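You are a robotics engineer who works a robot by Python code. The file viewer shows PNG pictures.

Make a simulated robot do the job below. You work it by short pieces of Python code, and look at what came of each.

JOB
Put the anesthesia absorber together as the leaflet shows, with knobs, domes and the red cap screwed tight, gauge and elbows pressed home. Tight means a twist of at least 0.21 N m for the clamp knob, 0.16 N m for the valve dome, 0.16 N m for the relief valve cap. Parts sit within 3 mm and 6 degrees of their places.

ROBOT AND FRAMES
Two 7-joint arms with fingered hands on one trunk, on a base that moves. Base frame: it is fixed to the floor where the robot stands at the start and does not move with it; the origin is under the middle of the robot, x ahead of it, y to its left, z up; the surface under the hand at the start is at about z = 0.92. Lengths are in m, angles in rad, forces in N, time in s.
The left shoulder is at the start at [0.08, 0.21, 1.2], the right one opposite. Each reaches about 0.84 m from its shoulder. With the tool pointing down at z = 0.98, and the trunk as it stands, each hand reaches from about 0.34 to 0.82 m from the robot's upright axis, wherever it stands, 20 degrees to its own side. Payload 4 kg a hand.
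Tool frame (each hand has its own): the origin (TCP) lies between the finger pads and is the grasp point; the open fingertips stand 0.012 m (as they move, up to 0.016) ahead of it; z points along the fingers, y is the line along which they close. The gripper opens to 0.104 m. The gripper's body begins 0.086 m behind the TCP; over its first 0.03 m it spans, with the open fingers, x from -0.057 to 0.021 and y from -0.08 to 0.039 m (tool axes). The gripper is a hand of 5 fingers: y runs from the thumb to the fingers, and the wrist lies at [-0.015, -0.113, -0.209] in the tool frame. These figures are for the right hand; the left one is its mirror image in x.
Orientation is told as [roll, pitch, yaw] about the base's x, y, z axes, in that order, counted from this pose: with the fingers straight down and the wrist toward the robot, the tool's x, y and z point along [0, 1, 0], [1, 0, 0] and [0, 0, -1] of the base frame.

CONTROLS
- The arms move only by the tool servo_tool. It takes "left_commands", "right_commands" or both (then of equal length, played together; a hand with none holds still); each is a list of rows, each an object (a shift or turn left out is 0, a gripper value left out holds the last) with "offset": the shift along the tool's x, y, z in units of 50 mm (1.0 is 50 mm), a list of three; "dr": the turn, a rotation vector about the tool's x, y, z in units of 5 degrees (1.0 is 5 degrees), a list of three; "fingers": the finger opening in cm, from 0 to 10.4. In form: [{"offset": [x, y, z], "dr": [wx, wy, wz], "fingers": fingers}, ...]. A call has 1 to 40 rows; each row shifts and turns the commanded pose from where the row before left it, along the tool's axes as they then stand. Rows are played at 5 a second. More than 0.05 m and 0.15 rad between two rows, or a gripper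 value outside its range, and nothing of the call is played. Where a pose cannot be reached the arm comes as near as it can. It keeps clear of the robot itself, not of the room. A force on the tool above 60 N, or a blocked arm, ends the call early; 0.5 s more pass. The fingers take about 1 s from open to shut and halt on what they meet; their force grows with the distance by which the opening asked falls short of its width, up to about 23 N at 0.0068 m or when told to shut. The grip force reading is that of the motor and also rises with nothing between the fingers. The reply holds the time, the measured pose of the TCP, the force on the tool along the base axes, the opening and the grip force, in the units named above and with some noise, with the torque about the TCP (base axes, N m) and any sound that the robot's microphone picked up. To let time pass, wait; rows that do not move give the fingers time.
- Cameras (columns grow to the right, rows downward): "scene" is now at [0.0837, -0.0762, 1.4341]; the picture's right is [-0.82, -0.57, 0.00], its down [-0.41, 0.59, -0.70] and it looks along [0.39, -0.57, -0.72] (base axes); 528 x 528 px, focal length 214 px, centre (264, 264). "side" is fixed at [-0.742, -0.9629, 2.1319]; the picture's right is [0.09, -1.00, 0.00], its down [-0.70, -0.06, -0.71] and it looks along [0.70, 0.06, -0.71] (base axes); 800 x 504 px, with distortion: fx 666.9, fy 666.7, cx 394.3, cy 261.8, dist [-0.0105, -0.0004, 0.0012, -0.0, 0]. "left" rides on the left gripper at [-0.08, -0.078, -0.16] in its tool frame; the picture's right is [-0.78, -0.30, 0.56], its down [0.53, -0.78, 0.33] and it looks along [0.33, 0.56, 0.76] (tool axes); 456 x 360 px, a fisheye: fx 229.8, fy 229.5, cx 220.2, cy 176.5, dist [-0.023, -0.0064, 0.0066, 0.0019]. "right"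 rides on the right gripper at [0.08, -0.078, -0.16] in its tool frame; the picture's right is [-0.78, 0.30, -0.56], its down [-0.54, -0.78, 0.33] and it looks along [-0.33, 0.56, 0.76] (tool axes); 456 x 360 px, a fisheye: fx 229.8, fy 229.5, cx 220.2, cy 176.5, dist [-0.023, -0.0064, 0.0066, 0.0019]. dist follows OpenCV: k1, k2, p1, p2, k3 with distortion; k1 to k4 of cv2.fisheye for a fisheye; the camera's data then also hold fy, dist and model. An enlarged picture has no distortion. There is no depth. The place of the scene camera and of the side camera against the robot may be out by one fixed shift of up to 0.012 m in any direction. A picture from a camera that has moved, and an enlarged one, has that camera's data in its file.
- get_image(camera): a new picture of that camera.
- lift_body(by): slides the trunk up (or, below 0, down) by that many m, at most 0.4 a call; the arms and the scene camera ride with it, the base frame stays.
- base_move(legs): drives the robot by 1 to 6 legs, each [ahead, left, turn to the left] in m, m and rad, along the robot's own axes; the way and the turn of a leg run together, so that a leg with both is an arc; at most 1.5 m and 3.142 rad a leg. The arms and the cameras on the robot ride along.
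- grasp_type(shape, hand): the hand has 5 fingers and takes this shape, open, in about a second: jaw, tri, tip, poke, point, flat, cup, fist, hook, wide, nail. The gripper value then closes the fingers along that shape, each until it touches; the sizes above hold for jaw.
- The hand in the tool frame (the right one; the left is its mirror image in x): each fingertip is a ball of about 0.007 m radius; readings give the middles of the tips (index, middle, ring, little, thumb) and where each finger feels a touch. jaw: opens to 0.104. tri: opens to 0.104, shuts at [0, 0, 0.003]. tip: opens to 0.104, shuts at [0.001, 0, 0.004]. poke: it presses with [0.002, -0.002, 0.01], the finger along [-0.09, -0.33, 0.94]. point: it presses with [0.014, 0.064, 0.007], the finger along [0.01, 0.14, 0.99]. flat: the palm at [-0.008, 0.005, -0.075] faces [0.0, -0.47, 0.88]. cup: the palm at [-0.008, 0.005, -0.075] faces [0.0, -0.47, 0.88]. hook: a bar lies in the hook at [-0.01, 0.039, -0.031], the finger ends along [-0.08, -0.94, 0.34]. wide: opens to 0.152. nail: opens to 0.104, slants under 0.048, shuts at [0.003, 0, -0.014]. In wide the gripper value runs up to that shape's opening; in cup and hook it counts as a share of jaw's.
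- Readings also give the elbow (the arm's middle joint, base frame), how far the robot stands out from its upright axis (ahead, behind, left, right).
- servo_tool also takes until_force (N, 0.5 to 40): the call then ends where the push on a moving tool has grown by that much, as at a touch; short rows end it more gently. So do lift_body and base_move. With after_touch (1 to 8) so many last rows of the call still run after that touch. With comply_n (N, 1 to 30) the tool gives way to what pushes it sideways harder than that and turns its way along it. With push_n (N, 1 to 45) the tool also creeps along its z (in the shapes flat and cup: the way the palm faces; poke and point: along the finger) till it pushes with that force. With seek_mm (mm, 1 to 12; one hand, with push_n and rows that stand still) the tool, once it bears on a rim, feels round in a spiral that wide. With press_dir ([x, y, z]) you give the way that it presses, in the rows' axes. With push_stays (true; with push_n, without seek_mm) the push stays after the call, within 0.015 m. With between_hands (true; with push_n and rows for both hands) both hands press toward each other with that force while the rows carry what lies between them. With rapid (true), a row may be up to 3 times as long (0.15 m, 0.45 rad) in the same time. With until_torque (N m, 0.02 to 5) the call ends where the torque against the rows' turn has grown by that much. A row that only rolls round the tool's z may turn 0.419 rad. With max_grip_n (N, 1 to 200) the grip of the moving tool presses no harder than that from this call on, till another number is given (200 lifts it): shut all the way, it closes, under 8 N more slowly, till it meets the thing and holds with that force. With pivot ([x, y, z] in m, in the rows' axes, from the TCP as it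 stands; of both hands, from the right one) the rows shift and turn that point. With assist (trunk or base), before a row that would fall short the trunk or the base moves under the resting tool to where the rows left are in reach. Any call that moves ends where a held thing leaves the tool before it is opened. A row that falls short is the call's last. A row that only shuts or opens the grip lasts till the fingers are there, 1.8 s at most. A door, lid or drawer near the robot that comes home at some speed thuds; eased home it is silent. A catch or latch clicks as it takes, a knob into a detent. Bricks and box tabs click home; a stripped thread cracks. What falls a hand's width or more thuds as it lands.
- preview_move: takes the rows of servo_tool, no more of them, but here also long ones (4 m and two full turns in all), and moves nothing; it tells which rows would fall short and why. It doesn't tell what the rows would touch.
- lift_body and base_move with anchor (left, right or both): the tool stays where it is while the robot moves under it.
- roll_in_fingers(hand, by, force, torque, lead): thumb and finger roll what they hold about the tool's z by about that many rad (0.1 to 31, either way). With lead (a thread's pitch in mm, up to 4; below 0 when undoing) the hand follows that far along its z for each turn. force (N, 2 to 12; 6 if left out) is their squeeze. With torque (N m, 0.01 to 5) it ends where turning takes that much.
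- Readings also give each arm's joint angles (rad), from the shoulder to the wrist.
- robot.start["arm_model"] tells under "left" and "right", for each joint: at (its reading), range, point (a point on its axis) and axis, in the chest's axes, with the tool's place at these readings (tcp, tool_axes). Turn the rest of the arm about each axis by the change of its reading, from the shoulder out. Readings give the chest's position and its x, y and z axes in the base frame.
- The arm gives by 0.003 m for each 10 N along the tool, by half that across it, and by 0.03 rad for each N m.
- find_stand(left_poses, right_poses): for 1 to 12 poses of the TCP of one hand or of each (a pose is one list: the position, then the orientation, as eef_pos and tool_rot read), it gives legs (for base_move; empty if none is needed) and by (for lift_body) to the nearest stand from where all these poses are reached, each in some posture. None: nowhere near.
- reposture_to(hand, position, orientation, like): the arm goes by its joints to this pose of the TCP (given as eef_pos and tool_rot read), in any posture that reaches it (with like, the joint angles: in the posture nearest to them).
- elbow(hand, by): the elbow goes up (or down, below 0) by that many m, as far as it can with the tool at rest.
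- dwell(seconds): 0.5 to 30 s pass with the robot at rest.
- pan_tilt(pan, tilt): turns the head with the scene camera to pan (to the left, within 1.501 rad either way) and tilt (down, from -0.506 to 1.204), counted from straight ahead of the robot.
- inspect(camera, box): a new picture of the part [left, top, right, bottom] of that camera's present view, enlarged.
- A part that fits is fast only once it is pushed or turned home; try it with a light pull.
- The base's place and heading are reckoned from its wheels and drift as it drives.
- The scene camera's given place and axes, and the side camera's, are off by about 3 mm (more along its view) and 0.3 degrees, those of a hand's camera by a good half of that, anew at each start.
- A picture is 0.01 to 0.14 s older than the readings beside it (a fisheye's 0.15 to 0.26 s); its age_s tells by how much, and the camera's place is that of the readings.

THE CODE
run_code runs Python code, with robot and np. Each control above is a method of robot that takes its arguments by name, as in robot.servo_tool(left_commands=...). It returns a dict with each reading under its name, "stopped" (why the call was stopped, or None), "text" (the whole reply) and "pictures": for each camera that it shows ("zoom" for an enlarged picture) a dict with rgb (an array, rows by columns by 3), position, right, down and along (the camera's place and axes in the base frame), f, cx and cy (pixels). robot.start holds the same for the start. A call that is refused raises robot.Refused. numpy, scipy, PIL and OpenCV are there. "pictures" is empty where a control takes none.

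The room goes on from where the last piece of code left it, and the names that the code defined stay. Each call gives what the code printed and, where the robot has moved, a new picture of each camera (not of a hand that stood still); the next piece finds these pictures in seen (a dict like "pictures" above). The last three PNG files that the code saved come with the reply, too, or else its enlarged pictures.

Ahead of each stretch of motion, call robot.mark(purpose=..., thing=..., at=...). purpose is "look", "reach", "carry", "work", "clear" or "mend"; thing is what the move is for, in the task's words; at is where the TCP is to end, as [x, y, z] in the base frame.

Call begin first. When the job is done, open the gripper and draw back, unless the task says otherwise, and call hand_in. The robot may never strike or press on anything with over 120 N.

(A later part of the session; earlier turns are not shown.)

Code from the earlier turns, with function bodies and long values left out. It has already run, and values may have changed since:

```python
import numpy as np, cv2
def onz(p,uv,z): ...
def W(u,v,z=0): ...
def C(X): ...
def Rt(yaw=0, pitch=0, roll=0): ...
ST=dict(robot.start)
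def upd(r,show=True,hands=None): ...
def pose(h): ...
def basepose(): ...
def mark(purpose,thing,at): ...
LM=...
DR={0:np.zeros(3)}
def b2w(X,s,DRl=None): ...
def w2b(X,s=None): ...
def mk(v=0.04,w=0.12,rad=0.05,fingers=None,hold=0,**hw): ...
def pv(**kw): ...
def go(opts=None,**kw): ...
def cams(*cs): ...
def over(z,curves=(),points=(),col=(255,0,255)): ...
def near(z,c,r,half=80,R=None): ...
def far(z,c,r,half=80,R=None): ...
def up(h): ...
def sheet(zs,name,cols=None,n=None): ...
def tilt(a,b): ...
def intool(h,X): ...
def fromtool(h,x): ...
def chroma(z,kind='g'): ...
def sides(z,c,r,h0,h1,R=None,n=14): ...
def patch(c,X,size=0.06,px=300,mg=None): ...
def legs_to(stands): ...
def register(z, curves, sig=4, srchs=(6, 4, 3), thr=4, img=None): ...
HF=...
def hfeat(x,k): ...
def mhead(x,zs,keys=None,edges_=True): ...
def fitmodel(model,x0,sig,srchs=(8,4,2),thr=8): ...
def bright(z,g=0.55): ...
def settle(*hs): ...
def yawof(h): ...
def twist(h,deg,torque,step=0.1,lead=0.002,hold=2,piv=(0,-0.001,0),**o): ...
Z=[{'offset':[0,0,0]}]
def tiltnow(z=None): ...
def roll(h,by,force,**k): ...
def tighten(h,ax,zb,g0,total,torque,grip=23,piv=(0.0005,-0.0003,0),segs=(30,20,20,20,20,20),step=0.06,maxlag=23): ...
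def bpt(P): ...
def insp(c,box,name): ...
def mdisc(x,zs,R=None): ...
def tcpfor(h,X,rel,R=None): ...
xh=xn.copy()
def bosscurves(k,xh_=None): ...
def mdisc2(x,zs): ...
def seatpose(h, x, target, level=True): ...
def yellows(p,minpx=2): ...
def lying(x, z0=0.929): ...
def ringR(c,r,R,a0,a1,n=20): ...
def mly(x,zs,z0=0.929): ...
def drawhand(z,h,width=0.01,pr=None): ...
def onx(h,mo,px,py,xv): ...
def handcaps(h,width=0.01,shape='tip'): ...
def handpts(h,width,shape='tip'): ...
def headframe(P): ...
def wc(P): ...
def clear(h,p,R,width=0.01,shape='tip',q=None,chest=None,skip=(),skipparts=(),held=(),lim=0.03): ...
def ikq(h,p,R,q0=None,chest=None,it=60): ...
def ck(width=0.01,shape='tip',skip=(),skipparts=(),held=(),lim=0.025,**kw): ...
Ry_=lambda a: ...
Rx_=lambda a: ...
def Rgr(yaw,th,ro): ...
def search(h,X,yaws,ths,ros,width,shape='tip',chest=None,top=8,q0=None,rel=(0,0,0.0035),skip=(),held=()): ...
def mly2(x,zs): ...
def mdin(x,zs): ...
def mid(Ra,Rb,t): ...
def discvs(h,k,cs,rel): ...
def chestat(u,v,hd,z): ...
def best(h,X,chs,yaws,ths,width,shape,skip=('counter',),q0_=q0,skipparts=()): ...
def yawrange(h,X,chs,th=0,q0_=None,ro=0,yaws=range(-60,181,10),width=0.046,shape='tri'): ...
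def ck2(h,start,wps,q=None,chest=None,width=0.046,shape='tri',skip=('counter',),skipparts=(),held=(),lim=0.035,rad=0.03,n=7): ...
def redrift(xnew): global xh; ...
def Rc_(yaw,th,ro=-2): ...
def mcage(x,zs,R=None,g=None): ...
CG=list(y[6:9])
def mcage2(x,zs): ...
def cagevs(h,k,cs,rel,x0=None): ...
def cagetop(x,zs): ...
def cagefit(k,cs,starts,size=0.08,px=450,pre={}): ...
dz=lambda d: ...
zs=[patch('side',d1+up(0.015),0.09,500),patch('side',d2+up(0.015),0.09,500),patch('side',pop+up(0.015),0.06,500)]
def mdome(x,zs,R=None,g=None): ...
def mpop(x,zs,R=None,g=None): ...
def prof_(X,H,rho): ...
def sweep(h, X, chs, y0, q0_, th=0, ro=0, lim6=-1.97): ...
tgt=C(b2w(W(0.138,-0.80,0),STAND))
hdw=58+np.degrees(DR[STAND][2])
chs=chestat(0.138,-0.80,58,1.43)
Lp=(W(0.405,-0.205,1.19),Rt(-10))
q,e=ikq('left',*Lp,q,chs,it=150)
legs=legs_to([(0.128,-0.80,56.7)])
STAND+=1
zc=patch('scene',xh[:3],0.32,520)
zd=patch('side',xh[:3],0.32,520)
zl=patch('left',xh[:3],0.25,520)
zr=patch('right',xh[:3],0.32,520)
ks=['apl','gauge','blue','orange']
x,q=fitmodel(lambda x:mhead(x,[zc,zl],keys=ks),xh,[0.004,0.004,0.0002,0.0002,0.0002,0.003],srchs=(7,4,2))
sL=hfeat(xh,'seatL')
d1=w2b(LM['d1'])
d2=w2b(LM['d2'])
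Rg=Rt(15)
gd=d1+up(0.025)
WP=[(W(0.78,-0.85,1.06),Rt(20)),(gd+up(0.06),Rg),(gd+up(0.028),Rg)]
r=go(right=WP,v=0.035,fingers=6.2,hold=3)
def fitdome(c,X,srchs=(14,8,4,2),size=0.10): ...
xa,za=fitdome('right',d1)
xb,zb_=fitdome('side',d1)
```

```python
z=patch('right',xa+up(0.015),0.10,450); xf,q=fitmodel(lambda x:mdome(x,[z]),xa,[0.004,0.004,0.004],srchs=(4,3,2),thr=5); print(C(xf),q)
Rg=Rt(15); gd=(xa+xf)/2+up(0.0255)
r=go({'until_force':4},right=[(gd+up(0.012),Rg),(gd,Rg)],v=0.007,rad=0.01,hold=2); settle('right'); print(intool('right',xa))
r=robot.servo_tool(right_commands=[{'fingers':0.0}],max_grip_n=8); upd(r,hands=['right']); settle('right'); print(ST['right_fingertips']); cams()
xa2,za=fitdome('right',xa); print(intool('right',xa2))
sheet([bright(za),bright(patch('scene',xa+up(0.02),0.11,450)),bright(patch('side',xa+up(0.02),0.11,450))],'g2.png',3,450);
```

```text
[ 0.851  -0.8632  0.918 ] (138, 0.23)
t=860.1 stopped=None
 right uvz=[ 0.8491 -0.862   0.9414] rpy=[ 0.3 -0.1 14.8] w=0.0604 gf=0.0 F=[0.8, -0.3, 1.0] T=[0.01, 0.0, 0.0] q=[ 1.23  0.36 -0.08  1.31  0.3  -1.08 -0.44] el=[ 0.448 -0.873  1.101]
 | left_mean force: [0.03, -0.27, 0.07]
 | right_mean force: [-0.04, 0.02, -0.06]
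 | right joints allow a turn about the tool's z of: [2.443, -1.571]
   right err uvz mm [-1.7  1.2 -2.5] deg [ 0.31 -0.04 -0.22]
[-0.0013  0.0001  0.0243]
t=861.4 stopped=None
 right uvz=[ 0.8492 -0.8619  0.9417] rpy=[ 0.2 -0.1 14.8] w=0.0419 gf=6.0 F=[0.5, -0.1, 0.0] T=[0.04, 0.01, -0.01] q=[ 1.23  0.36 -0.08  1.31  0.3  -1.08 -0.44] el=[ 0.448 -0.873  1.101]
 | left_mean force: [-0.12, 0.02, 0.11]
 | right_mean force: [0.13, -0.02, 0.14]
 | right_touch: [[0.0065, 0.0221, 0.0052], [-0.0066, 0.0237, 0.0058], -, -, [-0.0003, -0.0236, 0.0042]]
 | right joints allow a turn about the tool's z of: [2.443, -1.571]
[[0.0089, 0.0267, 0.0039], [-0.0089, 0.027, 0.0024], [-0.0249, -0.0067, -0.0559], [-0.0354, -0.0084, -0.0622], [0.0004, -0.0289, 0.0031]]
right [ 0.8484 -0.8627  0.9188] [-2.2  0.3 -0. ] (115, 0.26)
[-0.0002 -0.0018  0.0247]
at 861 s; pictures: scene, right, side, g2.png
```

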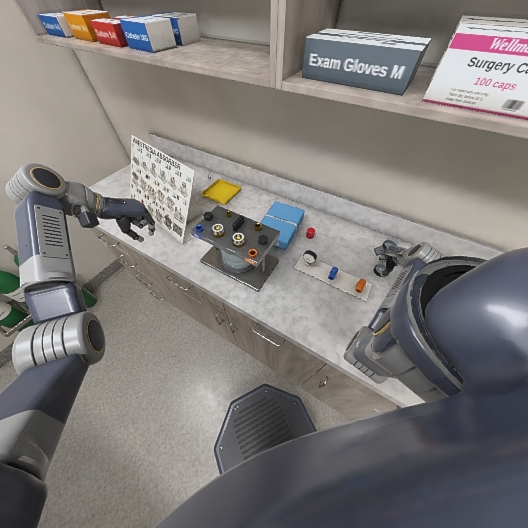

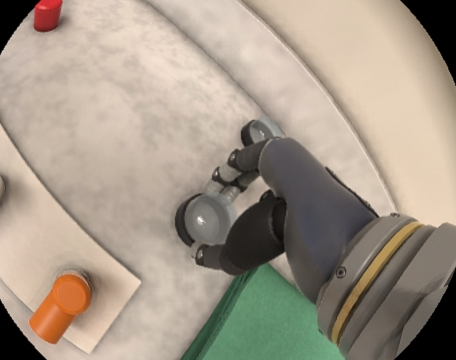

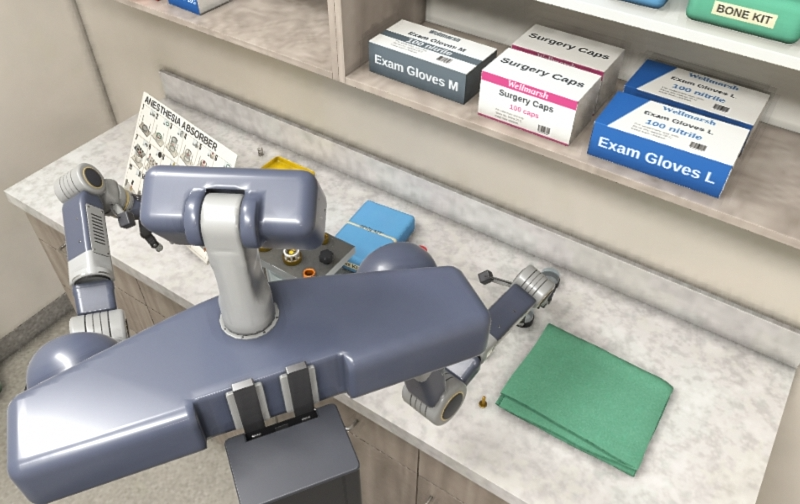

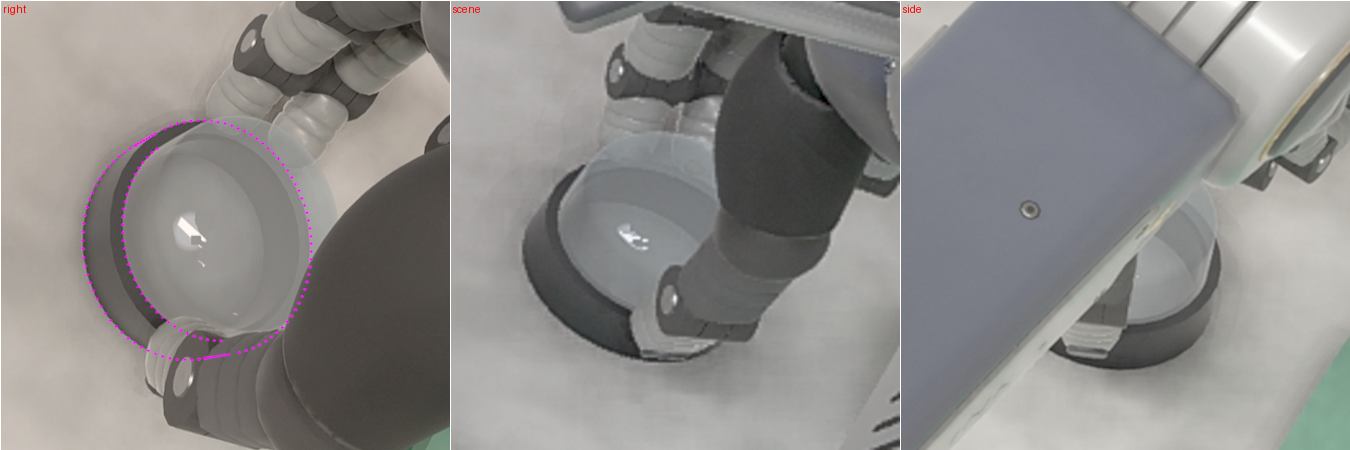

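```python
reld=np.array([-0.0002,-0.0015,0.0243]); p_,R_=pose('right')
Rs_=Rt(140); hov=sL+up(0.0185)-Rs_@reld
WP=[(p_+up(0.06),R_),(W(0.66,-0.62,1.14),Rt(75)),(W(0.575,-0.40,1.168),Rt(128)),(hov+up(0.02),Rs_),(hov,Rs_)]
hd_=[(reld+[0.022*np.cos(a),0.022*np.sin(a),-0.004],0.004) for a in np.arange(0,6.2,0.6)]
q=ck2('right',pose('right'),WP,held=hd_,width=0.044,skip=('counter','b_seatL'),rad=0.04)
q=ck2('right',(hov,Rs_),[(hov-up(0.026),Rs_),(hov-up(0.027),Rt(70)),(hov-up(0.028),Rt(0))],q,width=0.056,skip=('counter','b_seatL','head','can'),rad=0.001)
cmd,pl=mk(right=WP,v=0.04,w=0.14,rad=0.04); t_=robot.preview_move(**cmd)['text']; print(t_[:200])
```

```text
right ikerr 0.0000 q [ 0.21  1.15 -0.5   0.79  1.09 -1.63 -1.16] q6min -1.85 q4 0.79..1.92 q7min -1.16 [(('knobR', 'held'), (0.0159, 0.67)), (('b_seatR', 'held'), (0.0219, 0.77)), (('fin', 'held'), (0.0219, 0.98)), (('fin', 'tips'), (0.0243, 0.98)), (('knobR', 'tips'), (0.028, 0.65)), (('head', 'held'), (0.0302, 0.98)), (('can', 'held'), (0.0302, 0.98))]
right ikerr 0.0000 q [-0.16  0.99 -0.49  1.01 -0.25 -1.86  1.39] q6min -1.86 q4 0.79..1.38 q7min -1.19 [(('fin', 'tips'), (0.0048, 0.09)), (('fin', 'thumb'), (0.0085, 0.09)), (('knobL', 'index'), (0.0124, 0.63)), (('knobL', 'tips'), (0.0134, 0.63)), (('b_seatR', 'thumb'), (0.0142, 0.35)), (('b_blue', 'tips'), (0.0144, 0.35)), (('b_seatR', 'tips'), (0.0148, 0.35))]
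every row is in reach
right fingertips at the last pose, as now bent (base frame): [[0.301, -0.548, 1.136], [0.318, -0.54, 1.137], [0.345, -0.566, 1.196], [0.356, -0.563, 1.202], [0.33, -0.596, 1.138]
at 861 s; pictures: scene, side
```

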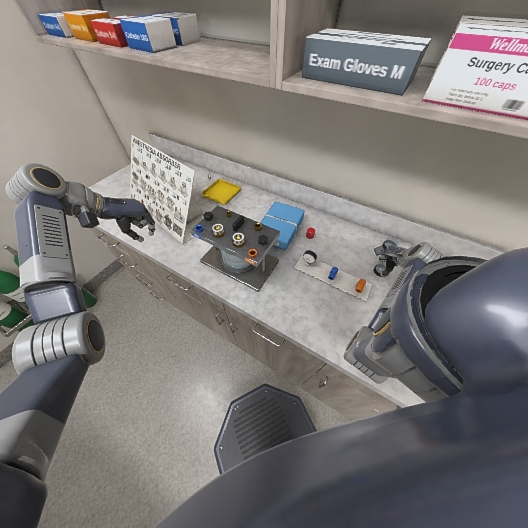

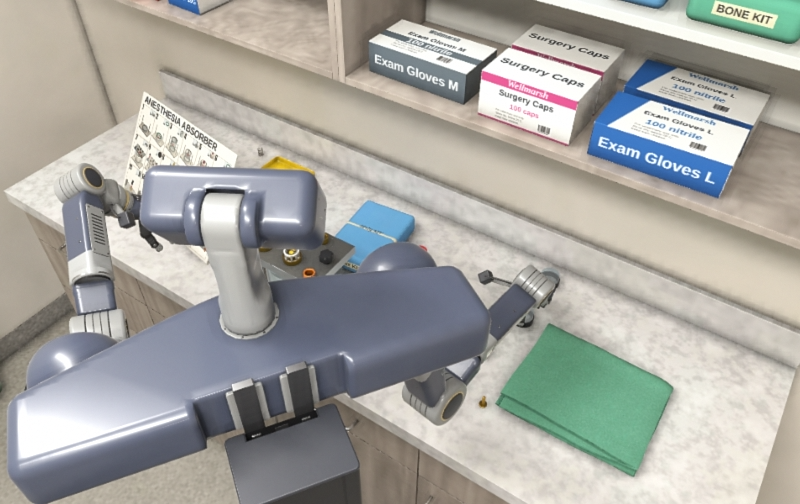

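```python
Rs_=Rt(118); hov=sL+up(0.019)-Rs_@reld
WP=[(p_+up(0.06),R_),(W(0.66,-0.62,1.145),Rt(70)),(W(0.575,-0.40,1.17),Rt(110)),(hov+up(0.02),Rs_),(hov,Rs_)]
mark('carry','clear dome',hov)
r=go(right=WP,v=0.04,w=0.14,rad=0.04,hold=3); settle('right'); cams()
def mdome2(x,zs): return mdome(x[:3],zs,tilt(x[3],x[4]))
def seatbase(k):
    f=HF[k]; c=hfeat(xh,k)
    return lambda z:[near(z,c-up(f[2]),f[3]+0.0002,85)]+sides(z,c,f[3],-f[2]+0.002,-0.002,n=10)
def domevs(k,cs,X,reg=None,size=0.10,px=450):
    s_=hfeat(xh,k); zs=[]; reg=reg or seatbase(k)
    for c in cs:
        z=patch(c,(s_+X)/2,size,px); zs.append(register(z,reg,sig=10,srchs=(12,6,3),img=chroma(z,'y')))
    x,q=fitmodel(lambda x:mdome2(x,zs),np.r_[X,0,0],[0.003,0.003,0.003,0.08,0.08],srchs=(12,7,4,2),thr=5)
    print('dome-seat uvz mm',(C(x[:3]-s_)*1000).round(1),'tilt',np.degrees(x[3:]).round(1),q,'in tool',intool('right',x[:3]))
    sheet([over(over(bright(z),reg(z),col=(0,255,255)),[P for _,P in mdome2(x,[z])]) for z in zs],'g2.png',3,px); return x
xd=domevs('seatL',('left','right','scene'),fromtool('right',reld))
```

```text
t=866.9 stopped=None
 right uvz=[ 0.5559 -0.3406  1.1397] rpy=[  0.3   0.2 118.3] w=0.0378 gf=7.7 F=[-0.2, -0.5, -0.1] T=[0.02, -0.03, 0.02] q=[ 0.25  0.99 -0.47  1.1   0.9  -1.54 -0.74] el=[ 0.544 -0.69   1.21 ]
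 | left_mean force: [0.07, -0.15, -0.18]
 | right_mean force: [0.17, -0.35, -0.15]
 | right_touch: [[0.0062, 0.0223, 0.0052], [-0.0055, 0.0228, 0.0075], -, -, [0.0004, -0.0235, 0.0031]]
 | right joints allow a turn about the tool's z of: [2.967, -0.873]
   right err uvz mm [-3.7 -2.1 -3.8] deg [-0.34  0.14  0.26]
  shift left [1.7 3.3] (60, 0.2)
  shift right [-0.5 11. ] (32, 0.12)
  shift scene [ 1.4 -3.4] (56, 0.23)
dome-seat uvz mm [-3.  -0.  12.6] tilt [-0.7 -0.2] (260, 0.22) in tool [-0.      0.0003  0.0264]
at 867 s; pictures: scene, right, side, g2.png
```

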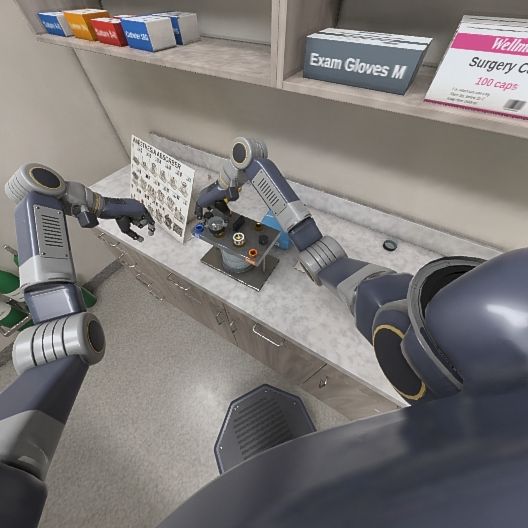

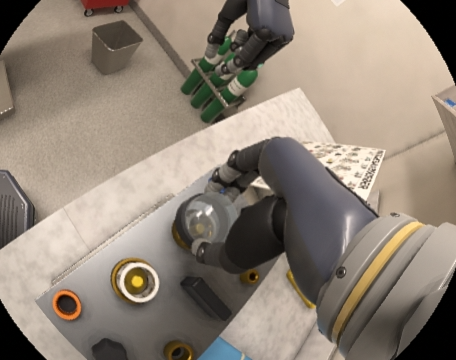

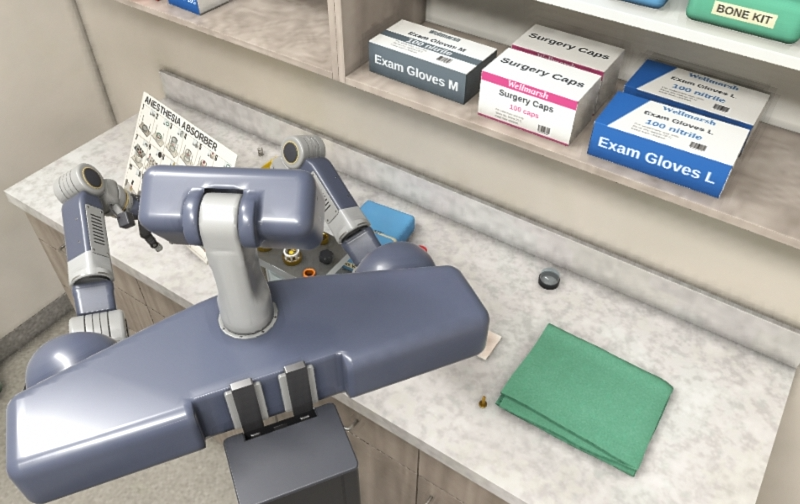

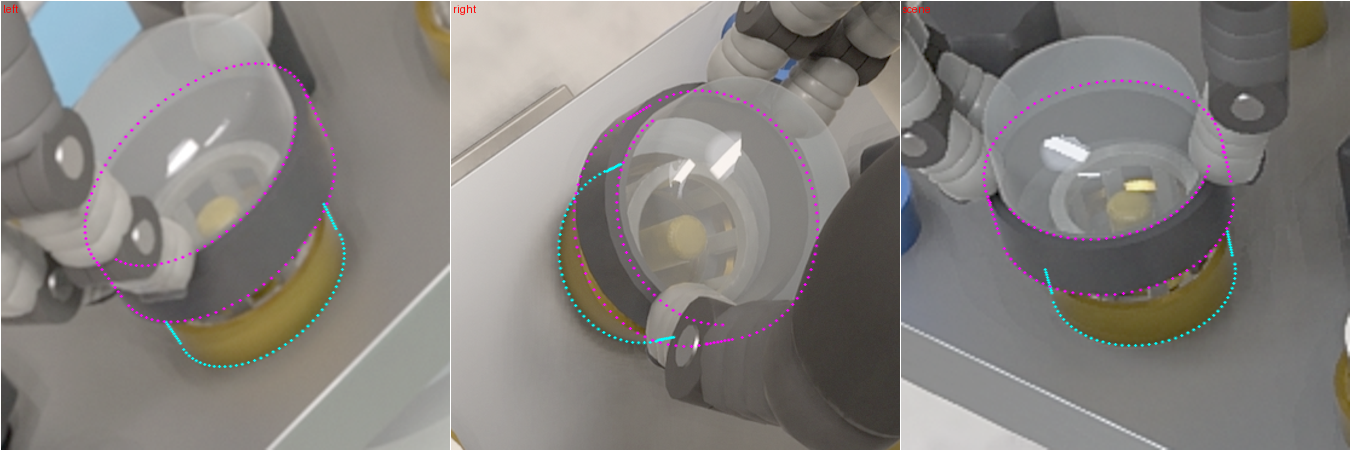

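```python
p1,R1=seatpose('right',xd,sL+up(0.009),level=False); p2=p1-up(0.006); rel_=intool('right',xd[:3])
r=go(right=[(p1,R1),(p2,R1)],v=0.003,rad=0.002,hold=3); settle('right'); cams()
xd=domevs('seatL',('left','right','scene'),fromtool('right',rel_))
```

```text
t=868.8 stopped=None
 right uvz=[ 0.5591 -0.3394  1.1322] rpy=[  0.3   0.2 118.4] w=0.0378 gf=8.1 F=[0.3, -0.3, -0.9] T=[0.01, 0.03, 0.04] q=[ 0.26  0.98 -0.5   1.09  0.91 -1.51 -0.75] el=[ 0.542 -0.692  1.209]
 | left_mean force: [0.2, -0.14, -0.09]
 | right_mean force: [-0.14, -0.13, -0.24]
 | right_touch: [[0.007, 0.022, 0.0053], [-0.0064, 0.0229, 0.0067], -, -, [-0.0002, -0.0234, 0.0027]]
 | right joints allow a turn about the tool's z of: [2.793, -0.873]
   right err uvz mm [-1.5  0.4  2.5] deg [0.   0.   0.11]
  shift left [1.  4.1] (43, 0.17)
  shift right [ 2.4 -5.4] (27, 0.17)
  shift scene [ 1.5 -3.6] (40, 0.21)
dome-seat uvz mm [ 0.1 -0.4  3.7] tilt [-0.7 -0.2] (313, 0.17) in tool [-0.0012 -0.0007  0.0277]
at 869 s; pictures: scene, right, side, g2.png
```

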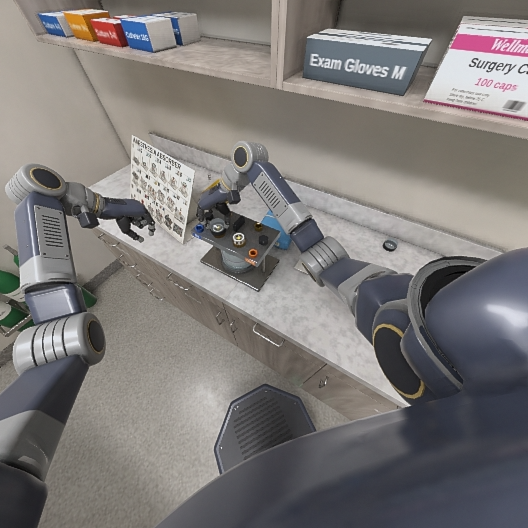

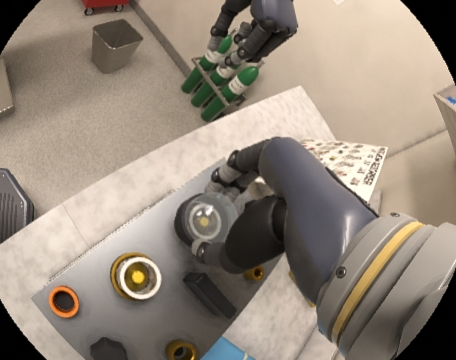

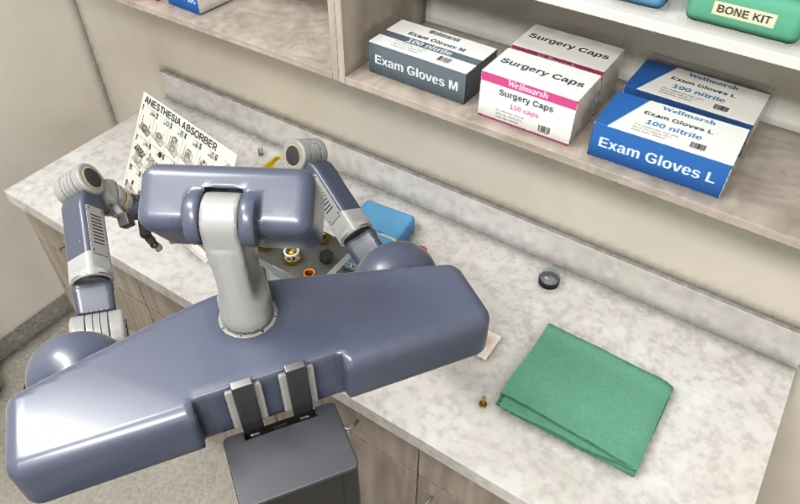

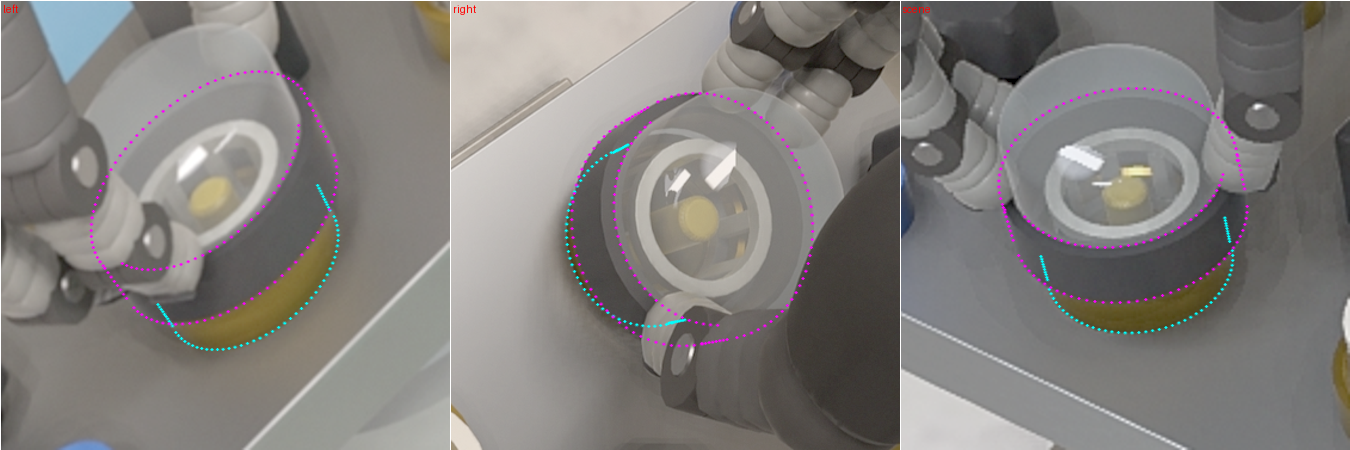

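```python
p_,R_=pose('right'); dz=lambda d:[float(a) for a in R_.T@up(d)/0.05]; z0_=p_[2]
mark('carry','clear dome',p_-up(0.01))
r=robot.servo_tool(right_commands=[{'offset':dz(-0.0012)}]*12+Z*2,until_force=3); upd(r,hands=['right']); 
r=robot.dwell(seconds=0.5); upd(r,hands=['right']); settle('right'); cams()
print('sank',(z0_-pose('right')[0][2])*1000)
sheet([bright(patch(c,sL+up(0.005),0.09,450)) for c in('left','right','scene')],'g2.png',3,450);
```

```text
t=871.4 stopped=stopped in row 10 (right hand): the force on the tool changed by as much as was asked; the commanded pose now lies on the row's line, as far along as the tool got
 right uvz=[ 0.5592 -0.3393  1.1215] rpy=[  0.2   0.1 118.4] w=0.0378 gf=8.5 F=[-0.4, 1.2, -0.4] T=[0.07, 0.01, -0.01] q=[ 0.26  0.96 -0.5   1.09  0.91 -1.5  -0.77] el=[ 0.542 -0.692  1.205]
 | right_touch: [[0.007, 0.0221, 0.0052], [-0.006, 0.0237, 0.0078], -, -, [-0.0008, -0.0221, 0.0034]]
 | right joints allow a turn about the tool's z of: [2.793, -0.873]
t=871.9 stopped=None
 right uvz=[ 0.5592 -0.3393  1.1215] rpy=[  0.2   0.1 118.4] w=0.0378 gf=7.8 F=[-0.1, 1.5, -1.0] T=[0.02, -0.02, 0.0] q=[ 0.26  0.96 -0.5   1.09  0.91 -1.5  -0.77] el=[ 0.542 -0.692  1.205]
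 | left_mean force: [-0.01, -0.32, 0.21]
 | right_mean force: [-0.69, 1.12, 0.17]
 | right_touch: [[0.0074, 0.0218, 0.0049], [-0.006, 0.0245, 0.008], -, -, [-0.0001, -0.0214, 0.0032]]
sank 8.286244734860837
at 872 s; pictures: scene, right, side, g2.png
```

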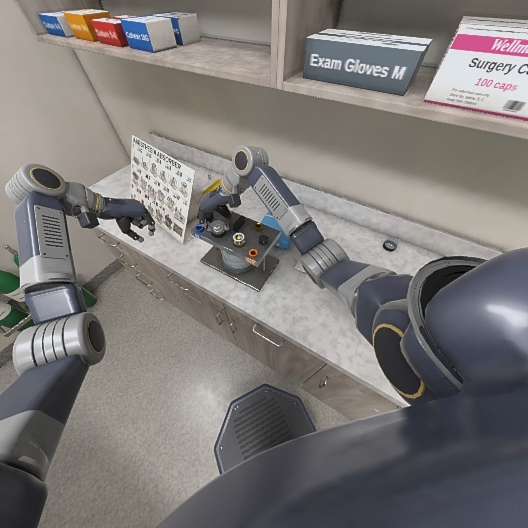

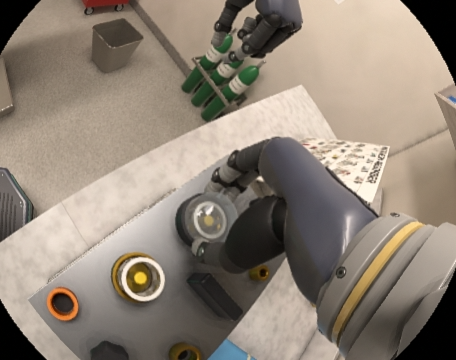

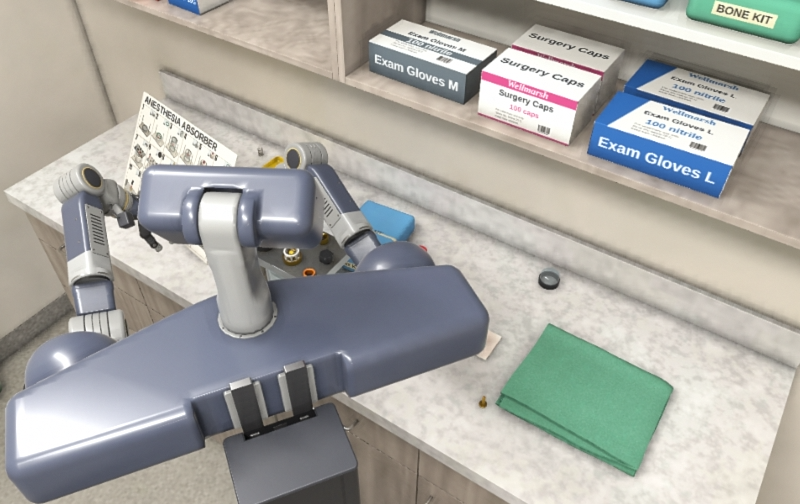

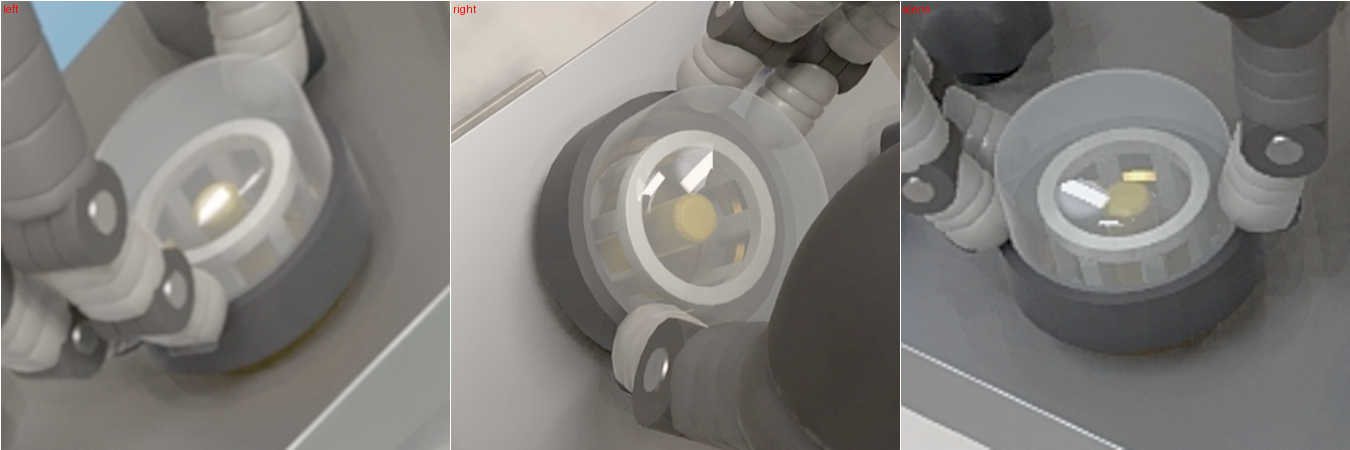

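```python
def cagecurves(k):
    c=hfeat(xh,k)+up(0.0143)
    return lambda z:[far(z,c,CG[0],95),near(z,c,CG[1],80),far(z,c,CG[1],80)]
def domeh(k,cs,X,size=0.09,px=450):
    s_=hfeat(xh,k); zs=[register(patch(c,s_+up(0.004),size,px),cagecurves(k),sig=10,srchs=(10,5,3)) for c in cs]
    x,q=fitmodel(lambda x:mdome2(x,zs),np.r_[X,0,0],[0.002,0.002,0.003,0.05,0.05],srchs=(10,6,3,2),thr=3)
    print('dome-seat uvz mm',(C(x[:3]-s_)*1000).round(1),'tilt',np.degrees(x[3:]).round(1),q,'in tool',intool('right',x[:3]))
    sheet([over(over(bright(z),cagecurves(k)(z),col=(0,255,255)),[P for _,P in mdome2(x,[z])]) for z in zs],'g2.png',3,px); return x
xd=domeh('seatL',('left','right','scene'),sL-up(0.006))
```

```text
shift left [2.8 0.5] (123, 0.29)
  shift right [ 4.1 -1.8] (126, 0.23)
  shift scene [ 4.5 -3.6] (127, 0.25)
dome-seat uvz mm [-0.6 -0.9 -6. ] tilt [-3.5  1.3] (328, 0.29) in tool [ 0.     -0.0007  0.029 ]
at 872 s; pictures: g2.png
```

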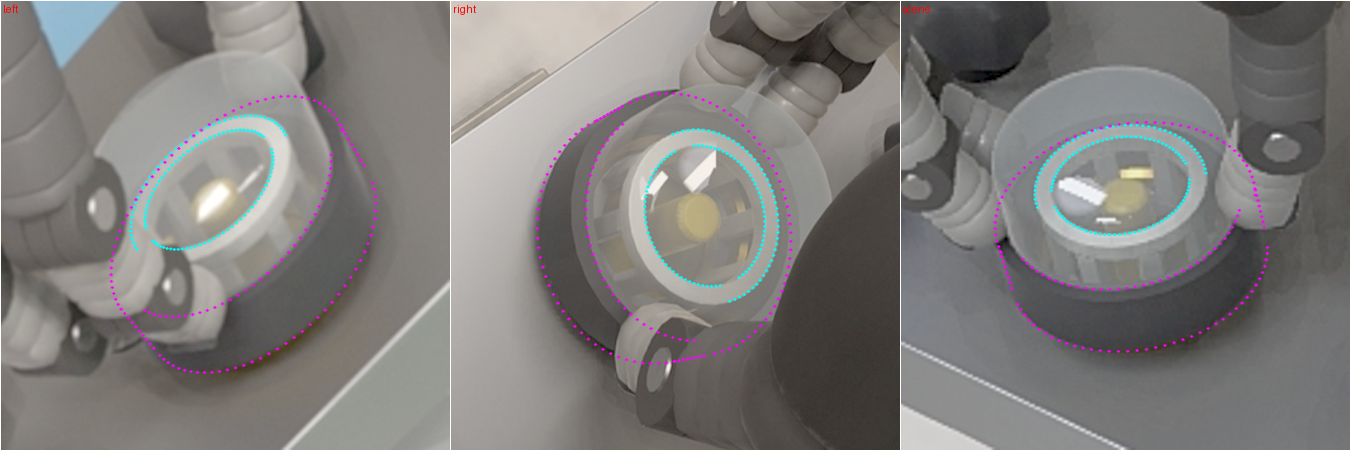

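```python
p_,R_=pose('right'); dz=lambda d:[float(a) for a in R_.T@up(d)/0.05]
mark('work','clear dome',p_)
r=robot.servo_tool(right_commands=[{'offset':dz(-0.0007),'fingers':0.0}]*2,max_grip_n=12); upd(r,hands=['right'])
r=twist('right',105,0.2,step=0.14,lead=0.003,hold=3,piv=(0,-0.0005,0)); settle('right'); cams()
xd=domeh('seatL',('left','right','scene'),sL-up(0.007))
```

```text
t=872.5 stopped=None
 right uvz=[ 0.5593 -0.3394  1.1213] rpy=[  0.1   0.  118.4] w=0.0385 gf=12.2 F=[-1.5, 1.0, 2.9] T=[0.2, -0.03, 0.03] q=[ 0.26  0.97 -0.5   1.08  0.91 -1.49 -0.77] el=[ 0.542 -0.692  1.205]
 | right_touch: [[0.0073, 0.0219, 0.0038], [-0.0061, 0.0252, 0.0085], -, -, [0.0005, -0.0219, 0.0024]]
 | right joints allow a turn about the tool's z of: [2.793, -0.873]
t=876.0 stopped=None
 right uvz=[ 0.5606 -0.3398  1.1218] rpy=[ 0.1 -0.5 13. ] w=0.0385 gf=12.5 F=[1.6, 1.3, 3.7] T=[-0.03, -0.05, 0.05] q=[-0.09  0.92 -0.51  1.18 -0.22 -1.8   1.18] el=[ 0.473 -0.653  1.191]
 | left_mean force: [0.04, 0.28, -0.17]
 | right_mean force: [1.05, 1.47, 3.11]
 | right_touch: [[0.007, 0.0223, 0.0034], [-0.0061, 0.0248, 0.0092], -, -, [0.0005, -0.022, 0.0028]]
 | right joints allow a turn about the tool's z of: [1.047, -2.793]
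  turned 105.4
  shift left [-2.   4.4] (71, 0.51)
  shift right [4.7 1.8] (127, 0.24)
  shift scene [-0.3 -2.7] (12, 0.19)
dome-seat uvz mm [-0.8  0.2 -5.9] tilt [-1.5  1.3] (208, 0.23) in tool [-0.0006 -0.0005  0.0278]
at 876 s; pictures: scene, right, side, g2.png
```

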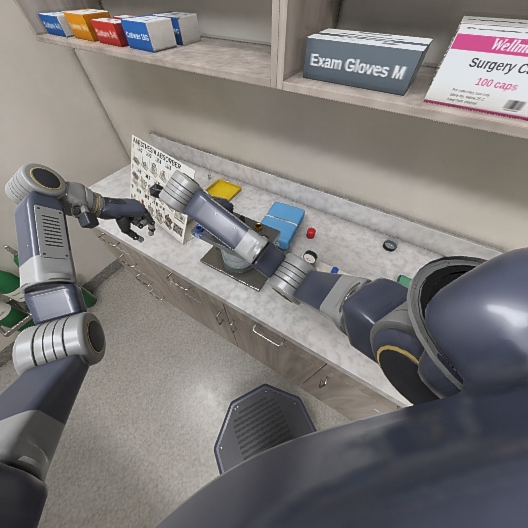

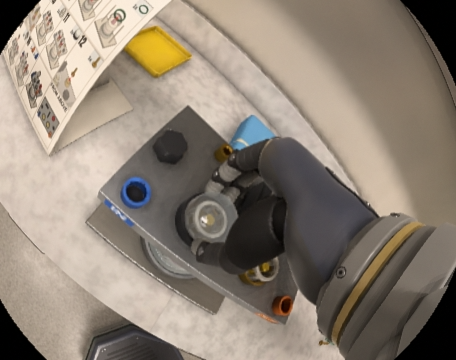

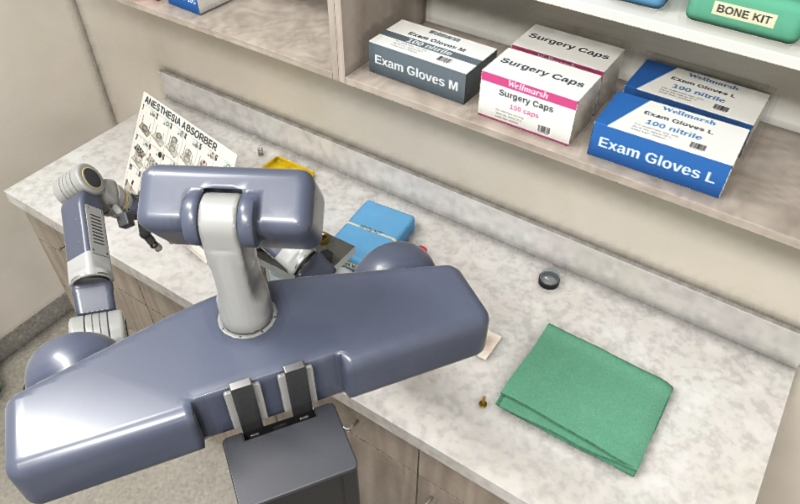

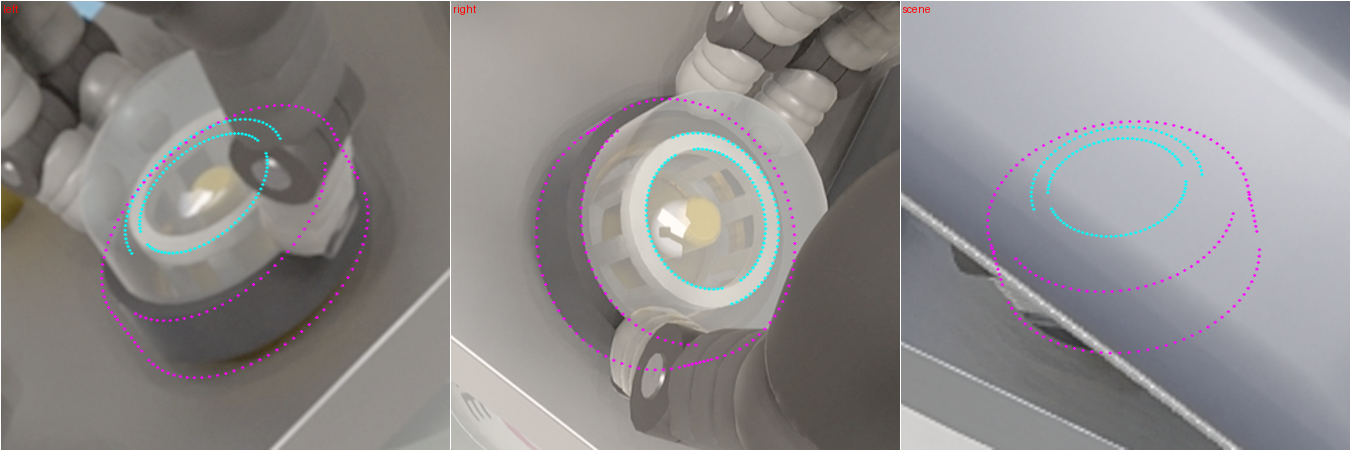

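```python
def regrip(h,back,openw,force,lift=0.0015,piv=(0,-0.0005,0),step=0.25,down=None):
    p,R=pose(h); dzv=R.T@up(-1.0); n=int(np.ceil(np.radians(back)/step)); a=-np.radians(back)/n
    f=lambda v:[float(x) for x in v]; down=lift if down is None else down
    rows=[{'offset':f(-dzv*lift/2/0.05),'fingers':openw},{'offset':f(-dzv*lift/2/0.05)}]
    w_=np.ones(n); w_[0]=w_[-1]=0.6; w_*=n/w_.sum()
    rows+=[{'offset':f(dzv*(down/2 if i>=n-2 else 0)/0.05),'dr':f(dzv*a*w_[i]/np.radians(5))} for i in range(n)]
    if not np.allclose(dzv,[0,0,1],atol=0.03) or abs(a*w_.max())>0.15: 
        for r_ in rows[2:]: r_['dr']=[0.0,0.0,r_['dr'][2]]
    rows+=[{'offset':[0,0,0]},{'fingers':0.0}]
    r=robot.servo_tool(**{h+'_commands':rows},pivot=f(piv),max_grip_n=force); upd(r,hands=[h]); return r
mark('work','clear dome',pose('right')[0])
r=regrip('right',103,5.4,9)
r=twist('right',103,0.1,step=0.14,lead=0.002,hold=3,piv=(0,-0.0005,0)); settle('right'); cams()
sheet([bright(patch(c,sL+up(0.005),0.09,450)) for c in('left','right')],'g2.png',3,450);
```

```text
t=880.7 stopped=None
 right uvz=[ 0.5603 -0.3398  1.1213] rpy=[  0.1  -0.2 116.2] w=0.0416 gf=7.4 F=[0.1, 0.9, 0.8] T=[0.14, -0.01, -0.01] q=[ 0.26  0.94 -0.49  1.11  0.88 -1.48 -0.73] el=[ 0.538 -0.695  1.2  ]
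 | left_mean force: [0.19, -0.19, 0.1]
 | right_mean force: [0.13, 0.43, 0.51]
 | right_touch: [[0.008, 0.0234, 0.0078], [-0.008, 0.0253, 0.0091], -, -, [0.0002, -0.0231, 0.0032]]
 | right joints allow a turn about the tool's z of: [2.793, -0.873]
t=884.1 stopped=None
 right uvz=[ 0.5604 -0.3393  1.1214] rpy=[-0.2 -0.6 13.5] w=0.0394 gf=9.0 F=[-0.3, 1.2, 1.7] T=[-0.02, -0.14, 0.01] q=[-0.08  0.92 -0.53  1.18 -0.21 -1.79  1.18] el=[ 0.475 -0.648  1.195]
 | left_mean force: [-0.02, -0.15, 0.04]
 | right_mean force: [0.52, 0.62, 1.59]
 | right_touch: [[0.0083, 0.0232, 0.0059], [-0.0064, 0.0251, 0.0109], -, -, [0.0005, -0.0221, 0.0029]]
 | right joints allow a turn about the tool's z of: [1.047, -2.793]
  turned 102.7
at 884 s; pictures: scene, side, g2.png
```

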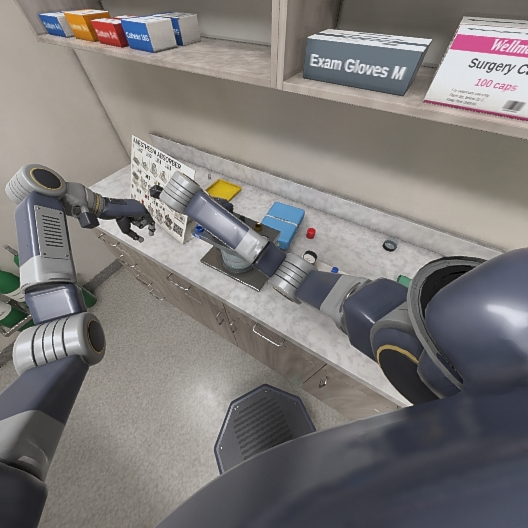

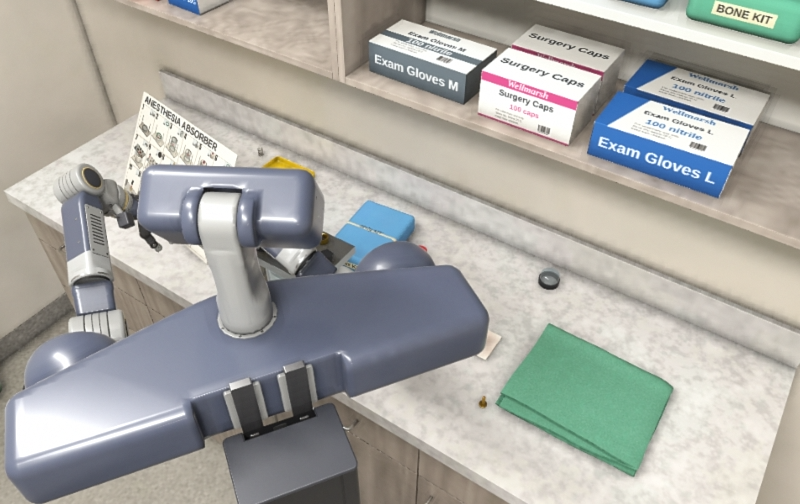

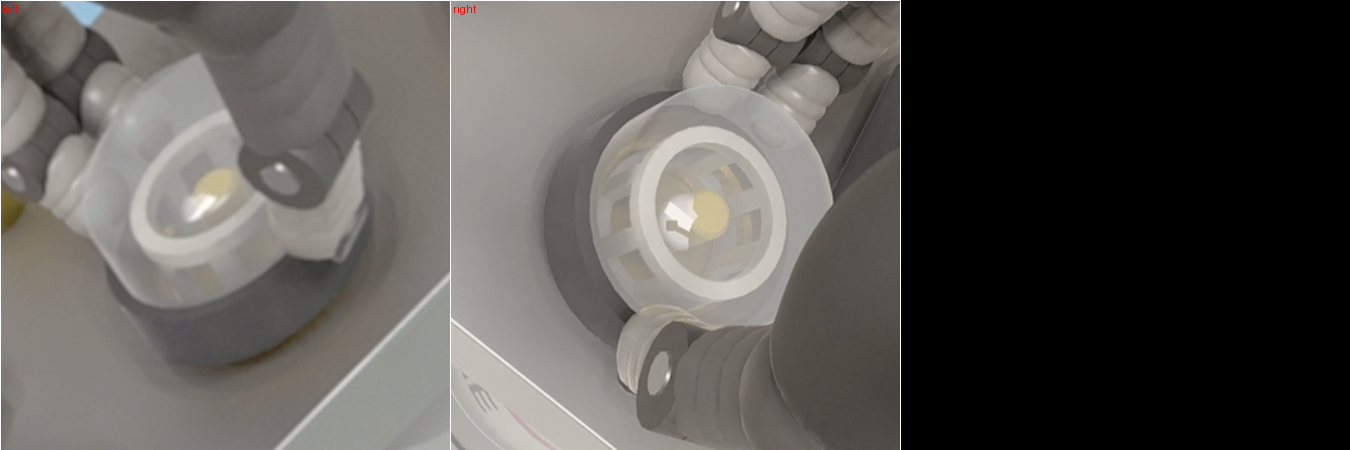

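```python
tot=208
for i in range(3):
    y_=yawof('right'); r=regrip('right',116-y_,5.4,9,down=0.0003 if i==0 else 0.0015)
    y_=yawof('right'); r=twist('right',y_-13,0.1,step=0.14,lead=0.002,hold=2,piv=(0,-0.0005,0)); tot+=y_-yawof('right')
    if r['stopped']: break
print('total',tot); settle('right'); cams()
sheet([bright(patch(c,sL+up(0.005),0.09,450)) for c in('left','right','scene')],'g2.png',3,450);
```

```text
t=888.4 stopped=None
 right uvz=[ 0.5599 -0.3399  1.1207] rpy=[ -0.4   0.5 115.6] w=0.0396 gf=9.1 F=[-0.1, 0.5, -0.2] T=[0.08, -0.02, -0.01] q=[ 0.27  0.95 -0.52  1.12  0.88 -1.48 -0.71] el=[ 0.539 -0.699  1.199]
 | left_mean force: [0.04, 0.05, -0.21]
 | right_mean force: [-0.13, 0.21, 0.35]
 | right_touch: [[0.007, 0.022, 0.0043], [-0.0066, 0.0247, 0.0088], -, -, [0.0002, -0.0221, 0.0029]]
 | right joints allow a turn about the tool's z of: [2.793, -0.873]
t=891.7 stopped=None
 right uvz=[ 0.5602 -0.3396  1.1202] rpy=[-0.3  0.3 13. ] w=0.0389 gf=9.1 F=[2.8, 3.5, 0.6] T=[0.0, -0.12, 0.05] q=[-0.09  0.92 -0.52  1.17 -0.21 -1.8   1.18] el=[ 0.473 -0.647  1.195]
 | left_mean force: [-0.13, -0.15, 0.23]
 | right_mean force: [2.2, 3.15, -0.08]
 | right_touch: [[0.0071, 0.0224, 0.0039], [-0.0054, 0.0247, 0.0107], -, -, [0.0001, -0.0219, 0.0032]]
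 | right joints allow a turn about the tool's z of: [1.047, -2.618]
  turned 102.6
t=896.2 stopped=None
 right uvz=[ 0.5598 -0.3397  1.1204] rpy=[  0.8   0.1 116.2] w=0.0406 gf=9.1 F=[0.1, 0.9, 0.4] T=[0.07, 0.01, -0.01] q=[ 0.27  0.96 -0.52  1.1   0.9  -1.48 -0.72] el=[ 0.542 -0.697  1.203]
 | left_mean force: [0.13, -0.05, -0.13]
 | right_mean force: [0.2, 0.21, 0.2]
 | right_touch: [[0.007, 0.0212, 0.0044], [-0.0052, 0.025, 0.0102], -, -, [-0.0016, -0.0228, 0.003]]
 | right joints allow a turn about the tool's z of: [2.793, -0.873]
t=899.3 stopped=None
 right uvz=[ 0.5603 -0.3398  1.1203] rpy=[ 0.9 -0.1 12.7] w=0.0375 gf=9.4 F=[3.2, 3.0, -0.8] T=[0.02, 0.0, 0.02] q=[-0.08  0.91 -0.52  1.2  -0.21 -1.8   1.19] el=[ 0.476 -0.651  1.192]
 | left_mean force: [-0.16, 0.19, 0.21]
 | right_mean force: [2.42, 1.98, 0.48]
 | right_touch: [[0.0067, 0.0212, 0.0037], [-0.0049, 0.0257, 0.0109], -, -, [-0.0011, -0.0228, 0.0038]]
 | right joints allow a turn about the tool's z of: [1.047, -2.793]
  turned 103.5
t=904.1 stopped=None
 right uvz=[ 0.5594 -0.3396  1.1206] rpy=[ -0.2  -0.9 116. ] w=0.0372 gf=8.8 F=[0.1, 1.4, 0.3] T=[0.05, -0.02, 0.01] q=[ 0.29  0.94 -0.54  1.13  0.91 -1.46 -0.72] el=[ 0.542 -0.702  1.201]
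 | left_mean force: [-0.22, -0.04, 0.14]
 | right_mean force: [-0.07, 0.64, 0.06]
 | right_touch: [[0.007, 0.0215, 0.0064], [-0.0057, 0.0236, 0.0084], -, -, [-0.0009, -0.0232, 0.0023]]
 | right joints allow a turn about the tool's z of: [2.793, -0.873]
t=907.3 stopped=None
 right uvz=[ 0.5619 -0.3396  1.1209] rpy=[-0.5 -0.8 13.1] w=0.0375 gf=9.4 F=[2.1, 1.9, 0.3] T=[0.01, -0.01, 0.02] q=[-0.08  0.92 -0.54  1.18 -0.22 -1.8   1.18] el=[ 0.473 -0.651  1.193]
 | left_mean force: [-0.12, -0.17, -0.24]
 | right_mean force: [1.87, 0.83, 0.24]
 | right_touch: [[0.0078, 0.0206, 0.0043], [-0.0061, 0.0209, 0.0033], -, -, [0.0003, -0.0227, 0.0032]]
 | right joints allow a turn about the tool's z of: [1.047, -2.793]
  turned 102.9
total 516.9388431345399
at 907 s; pictures: scene, side, g2.png
```

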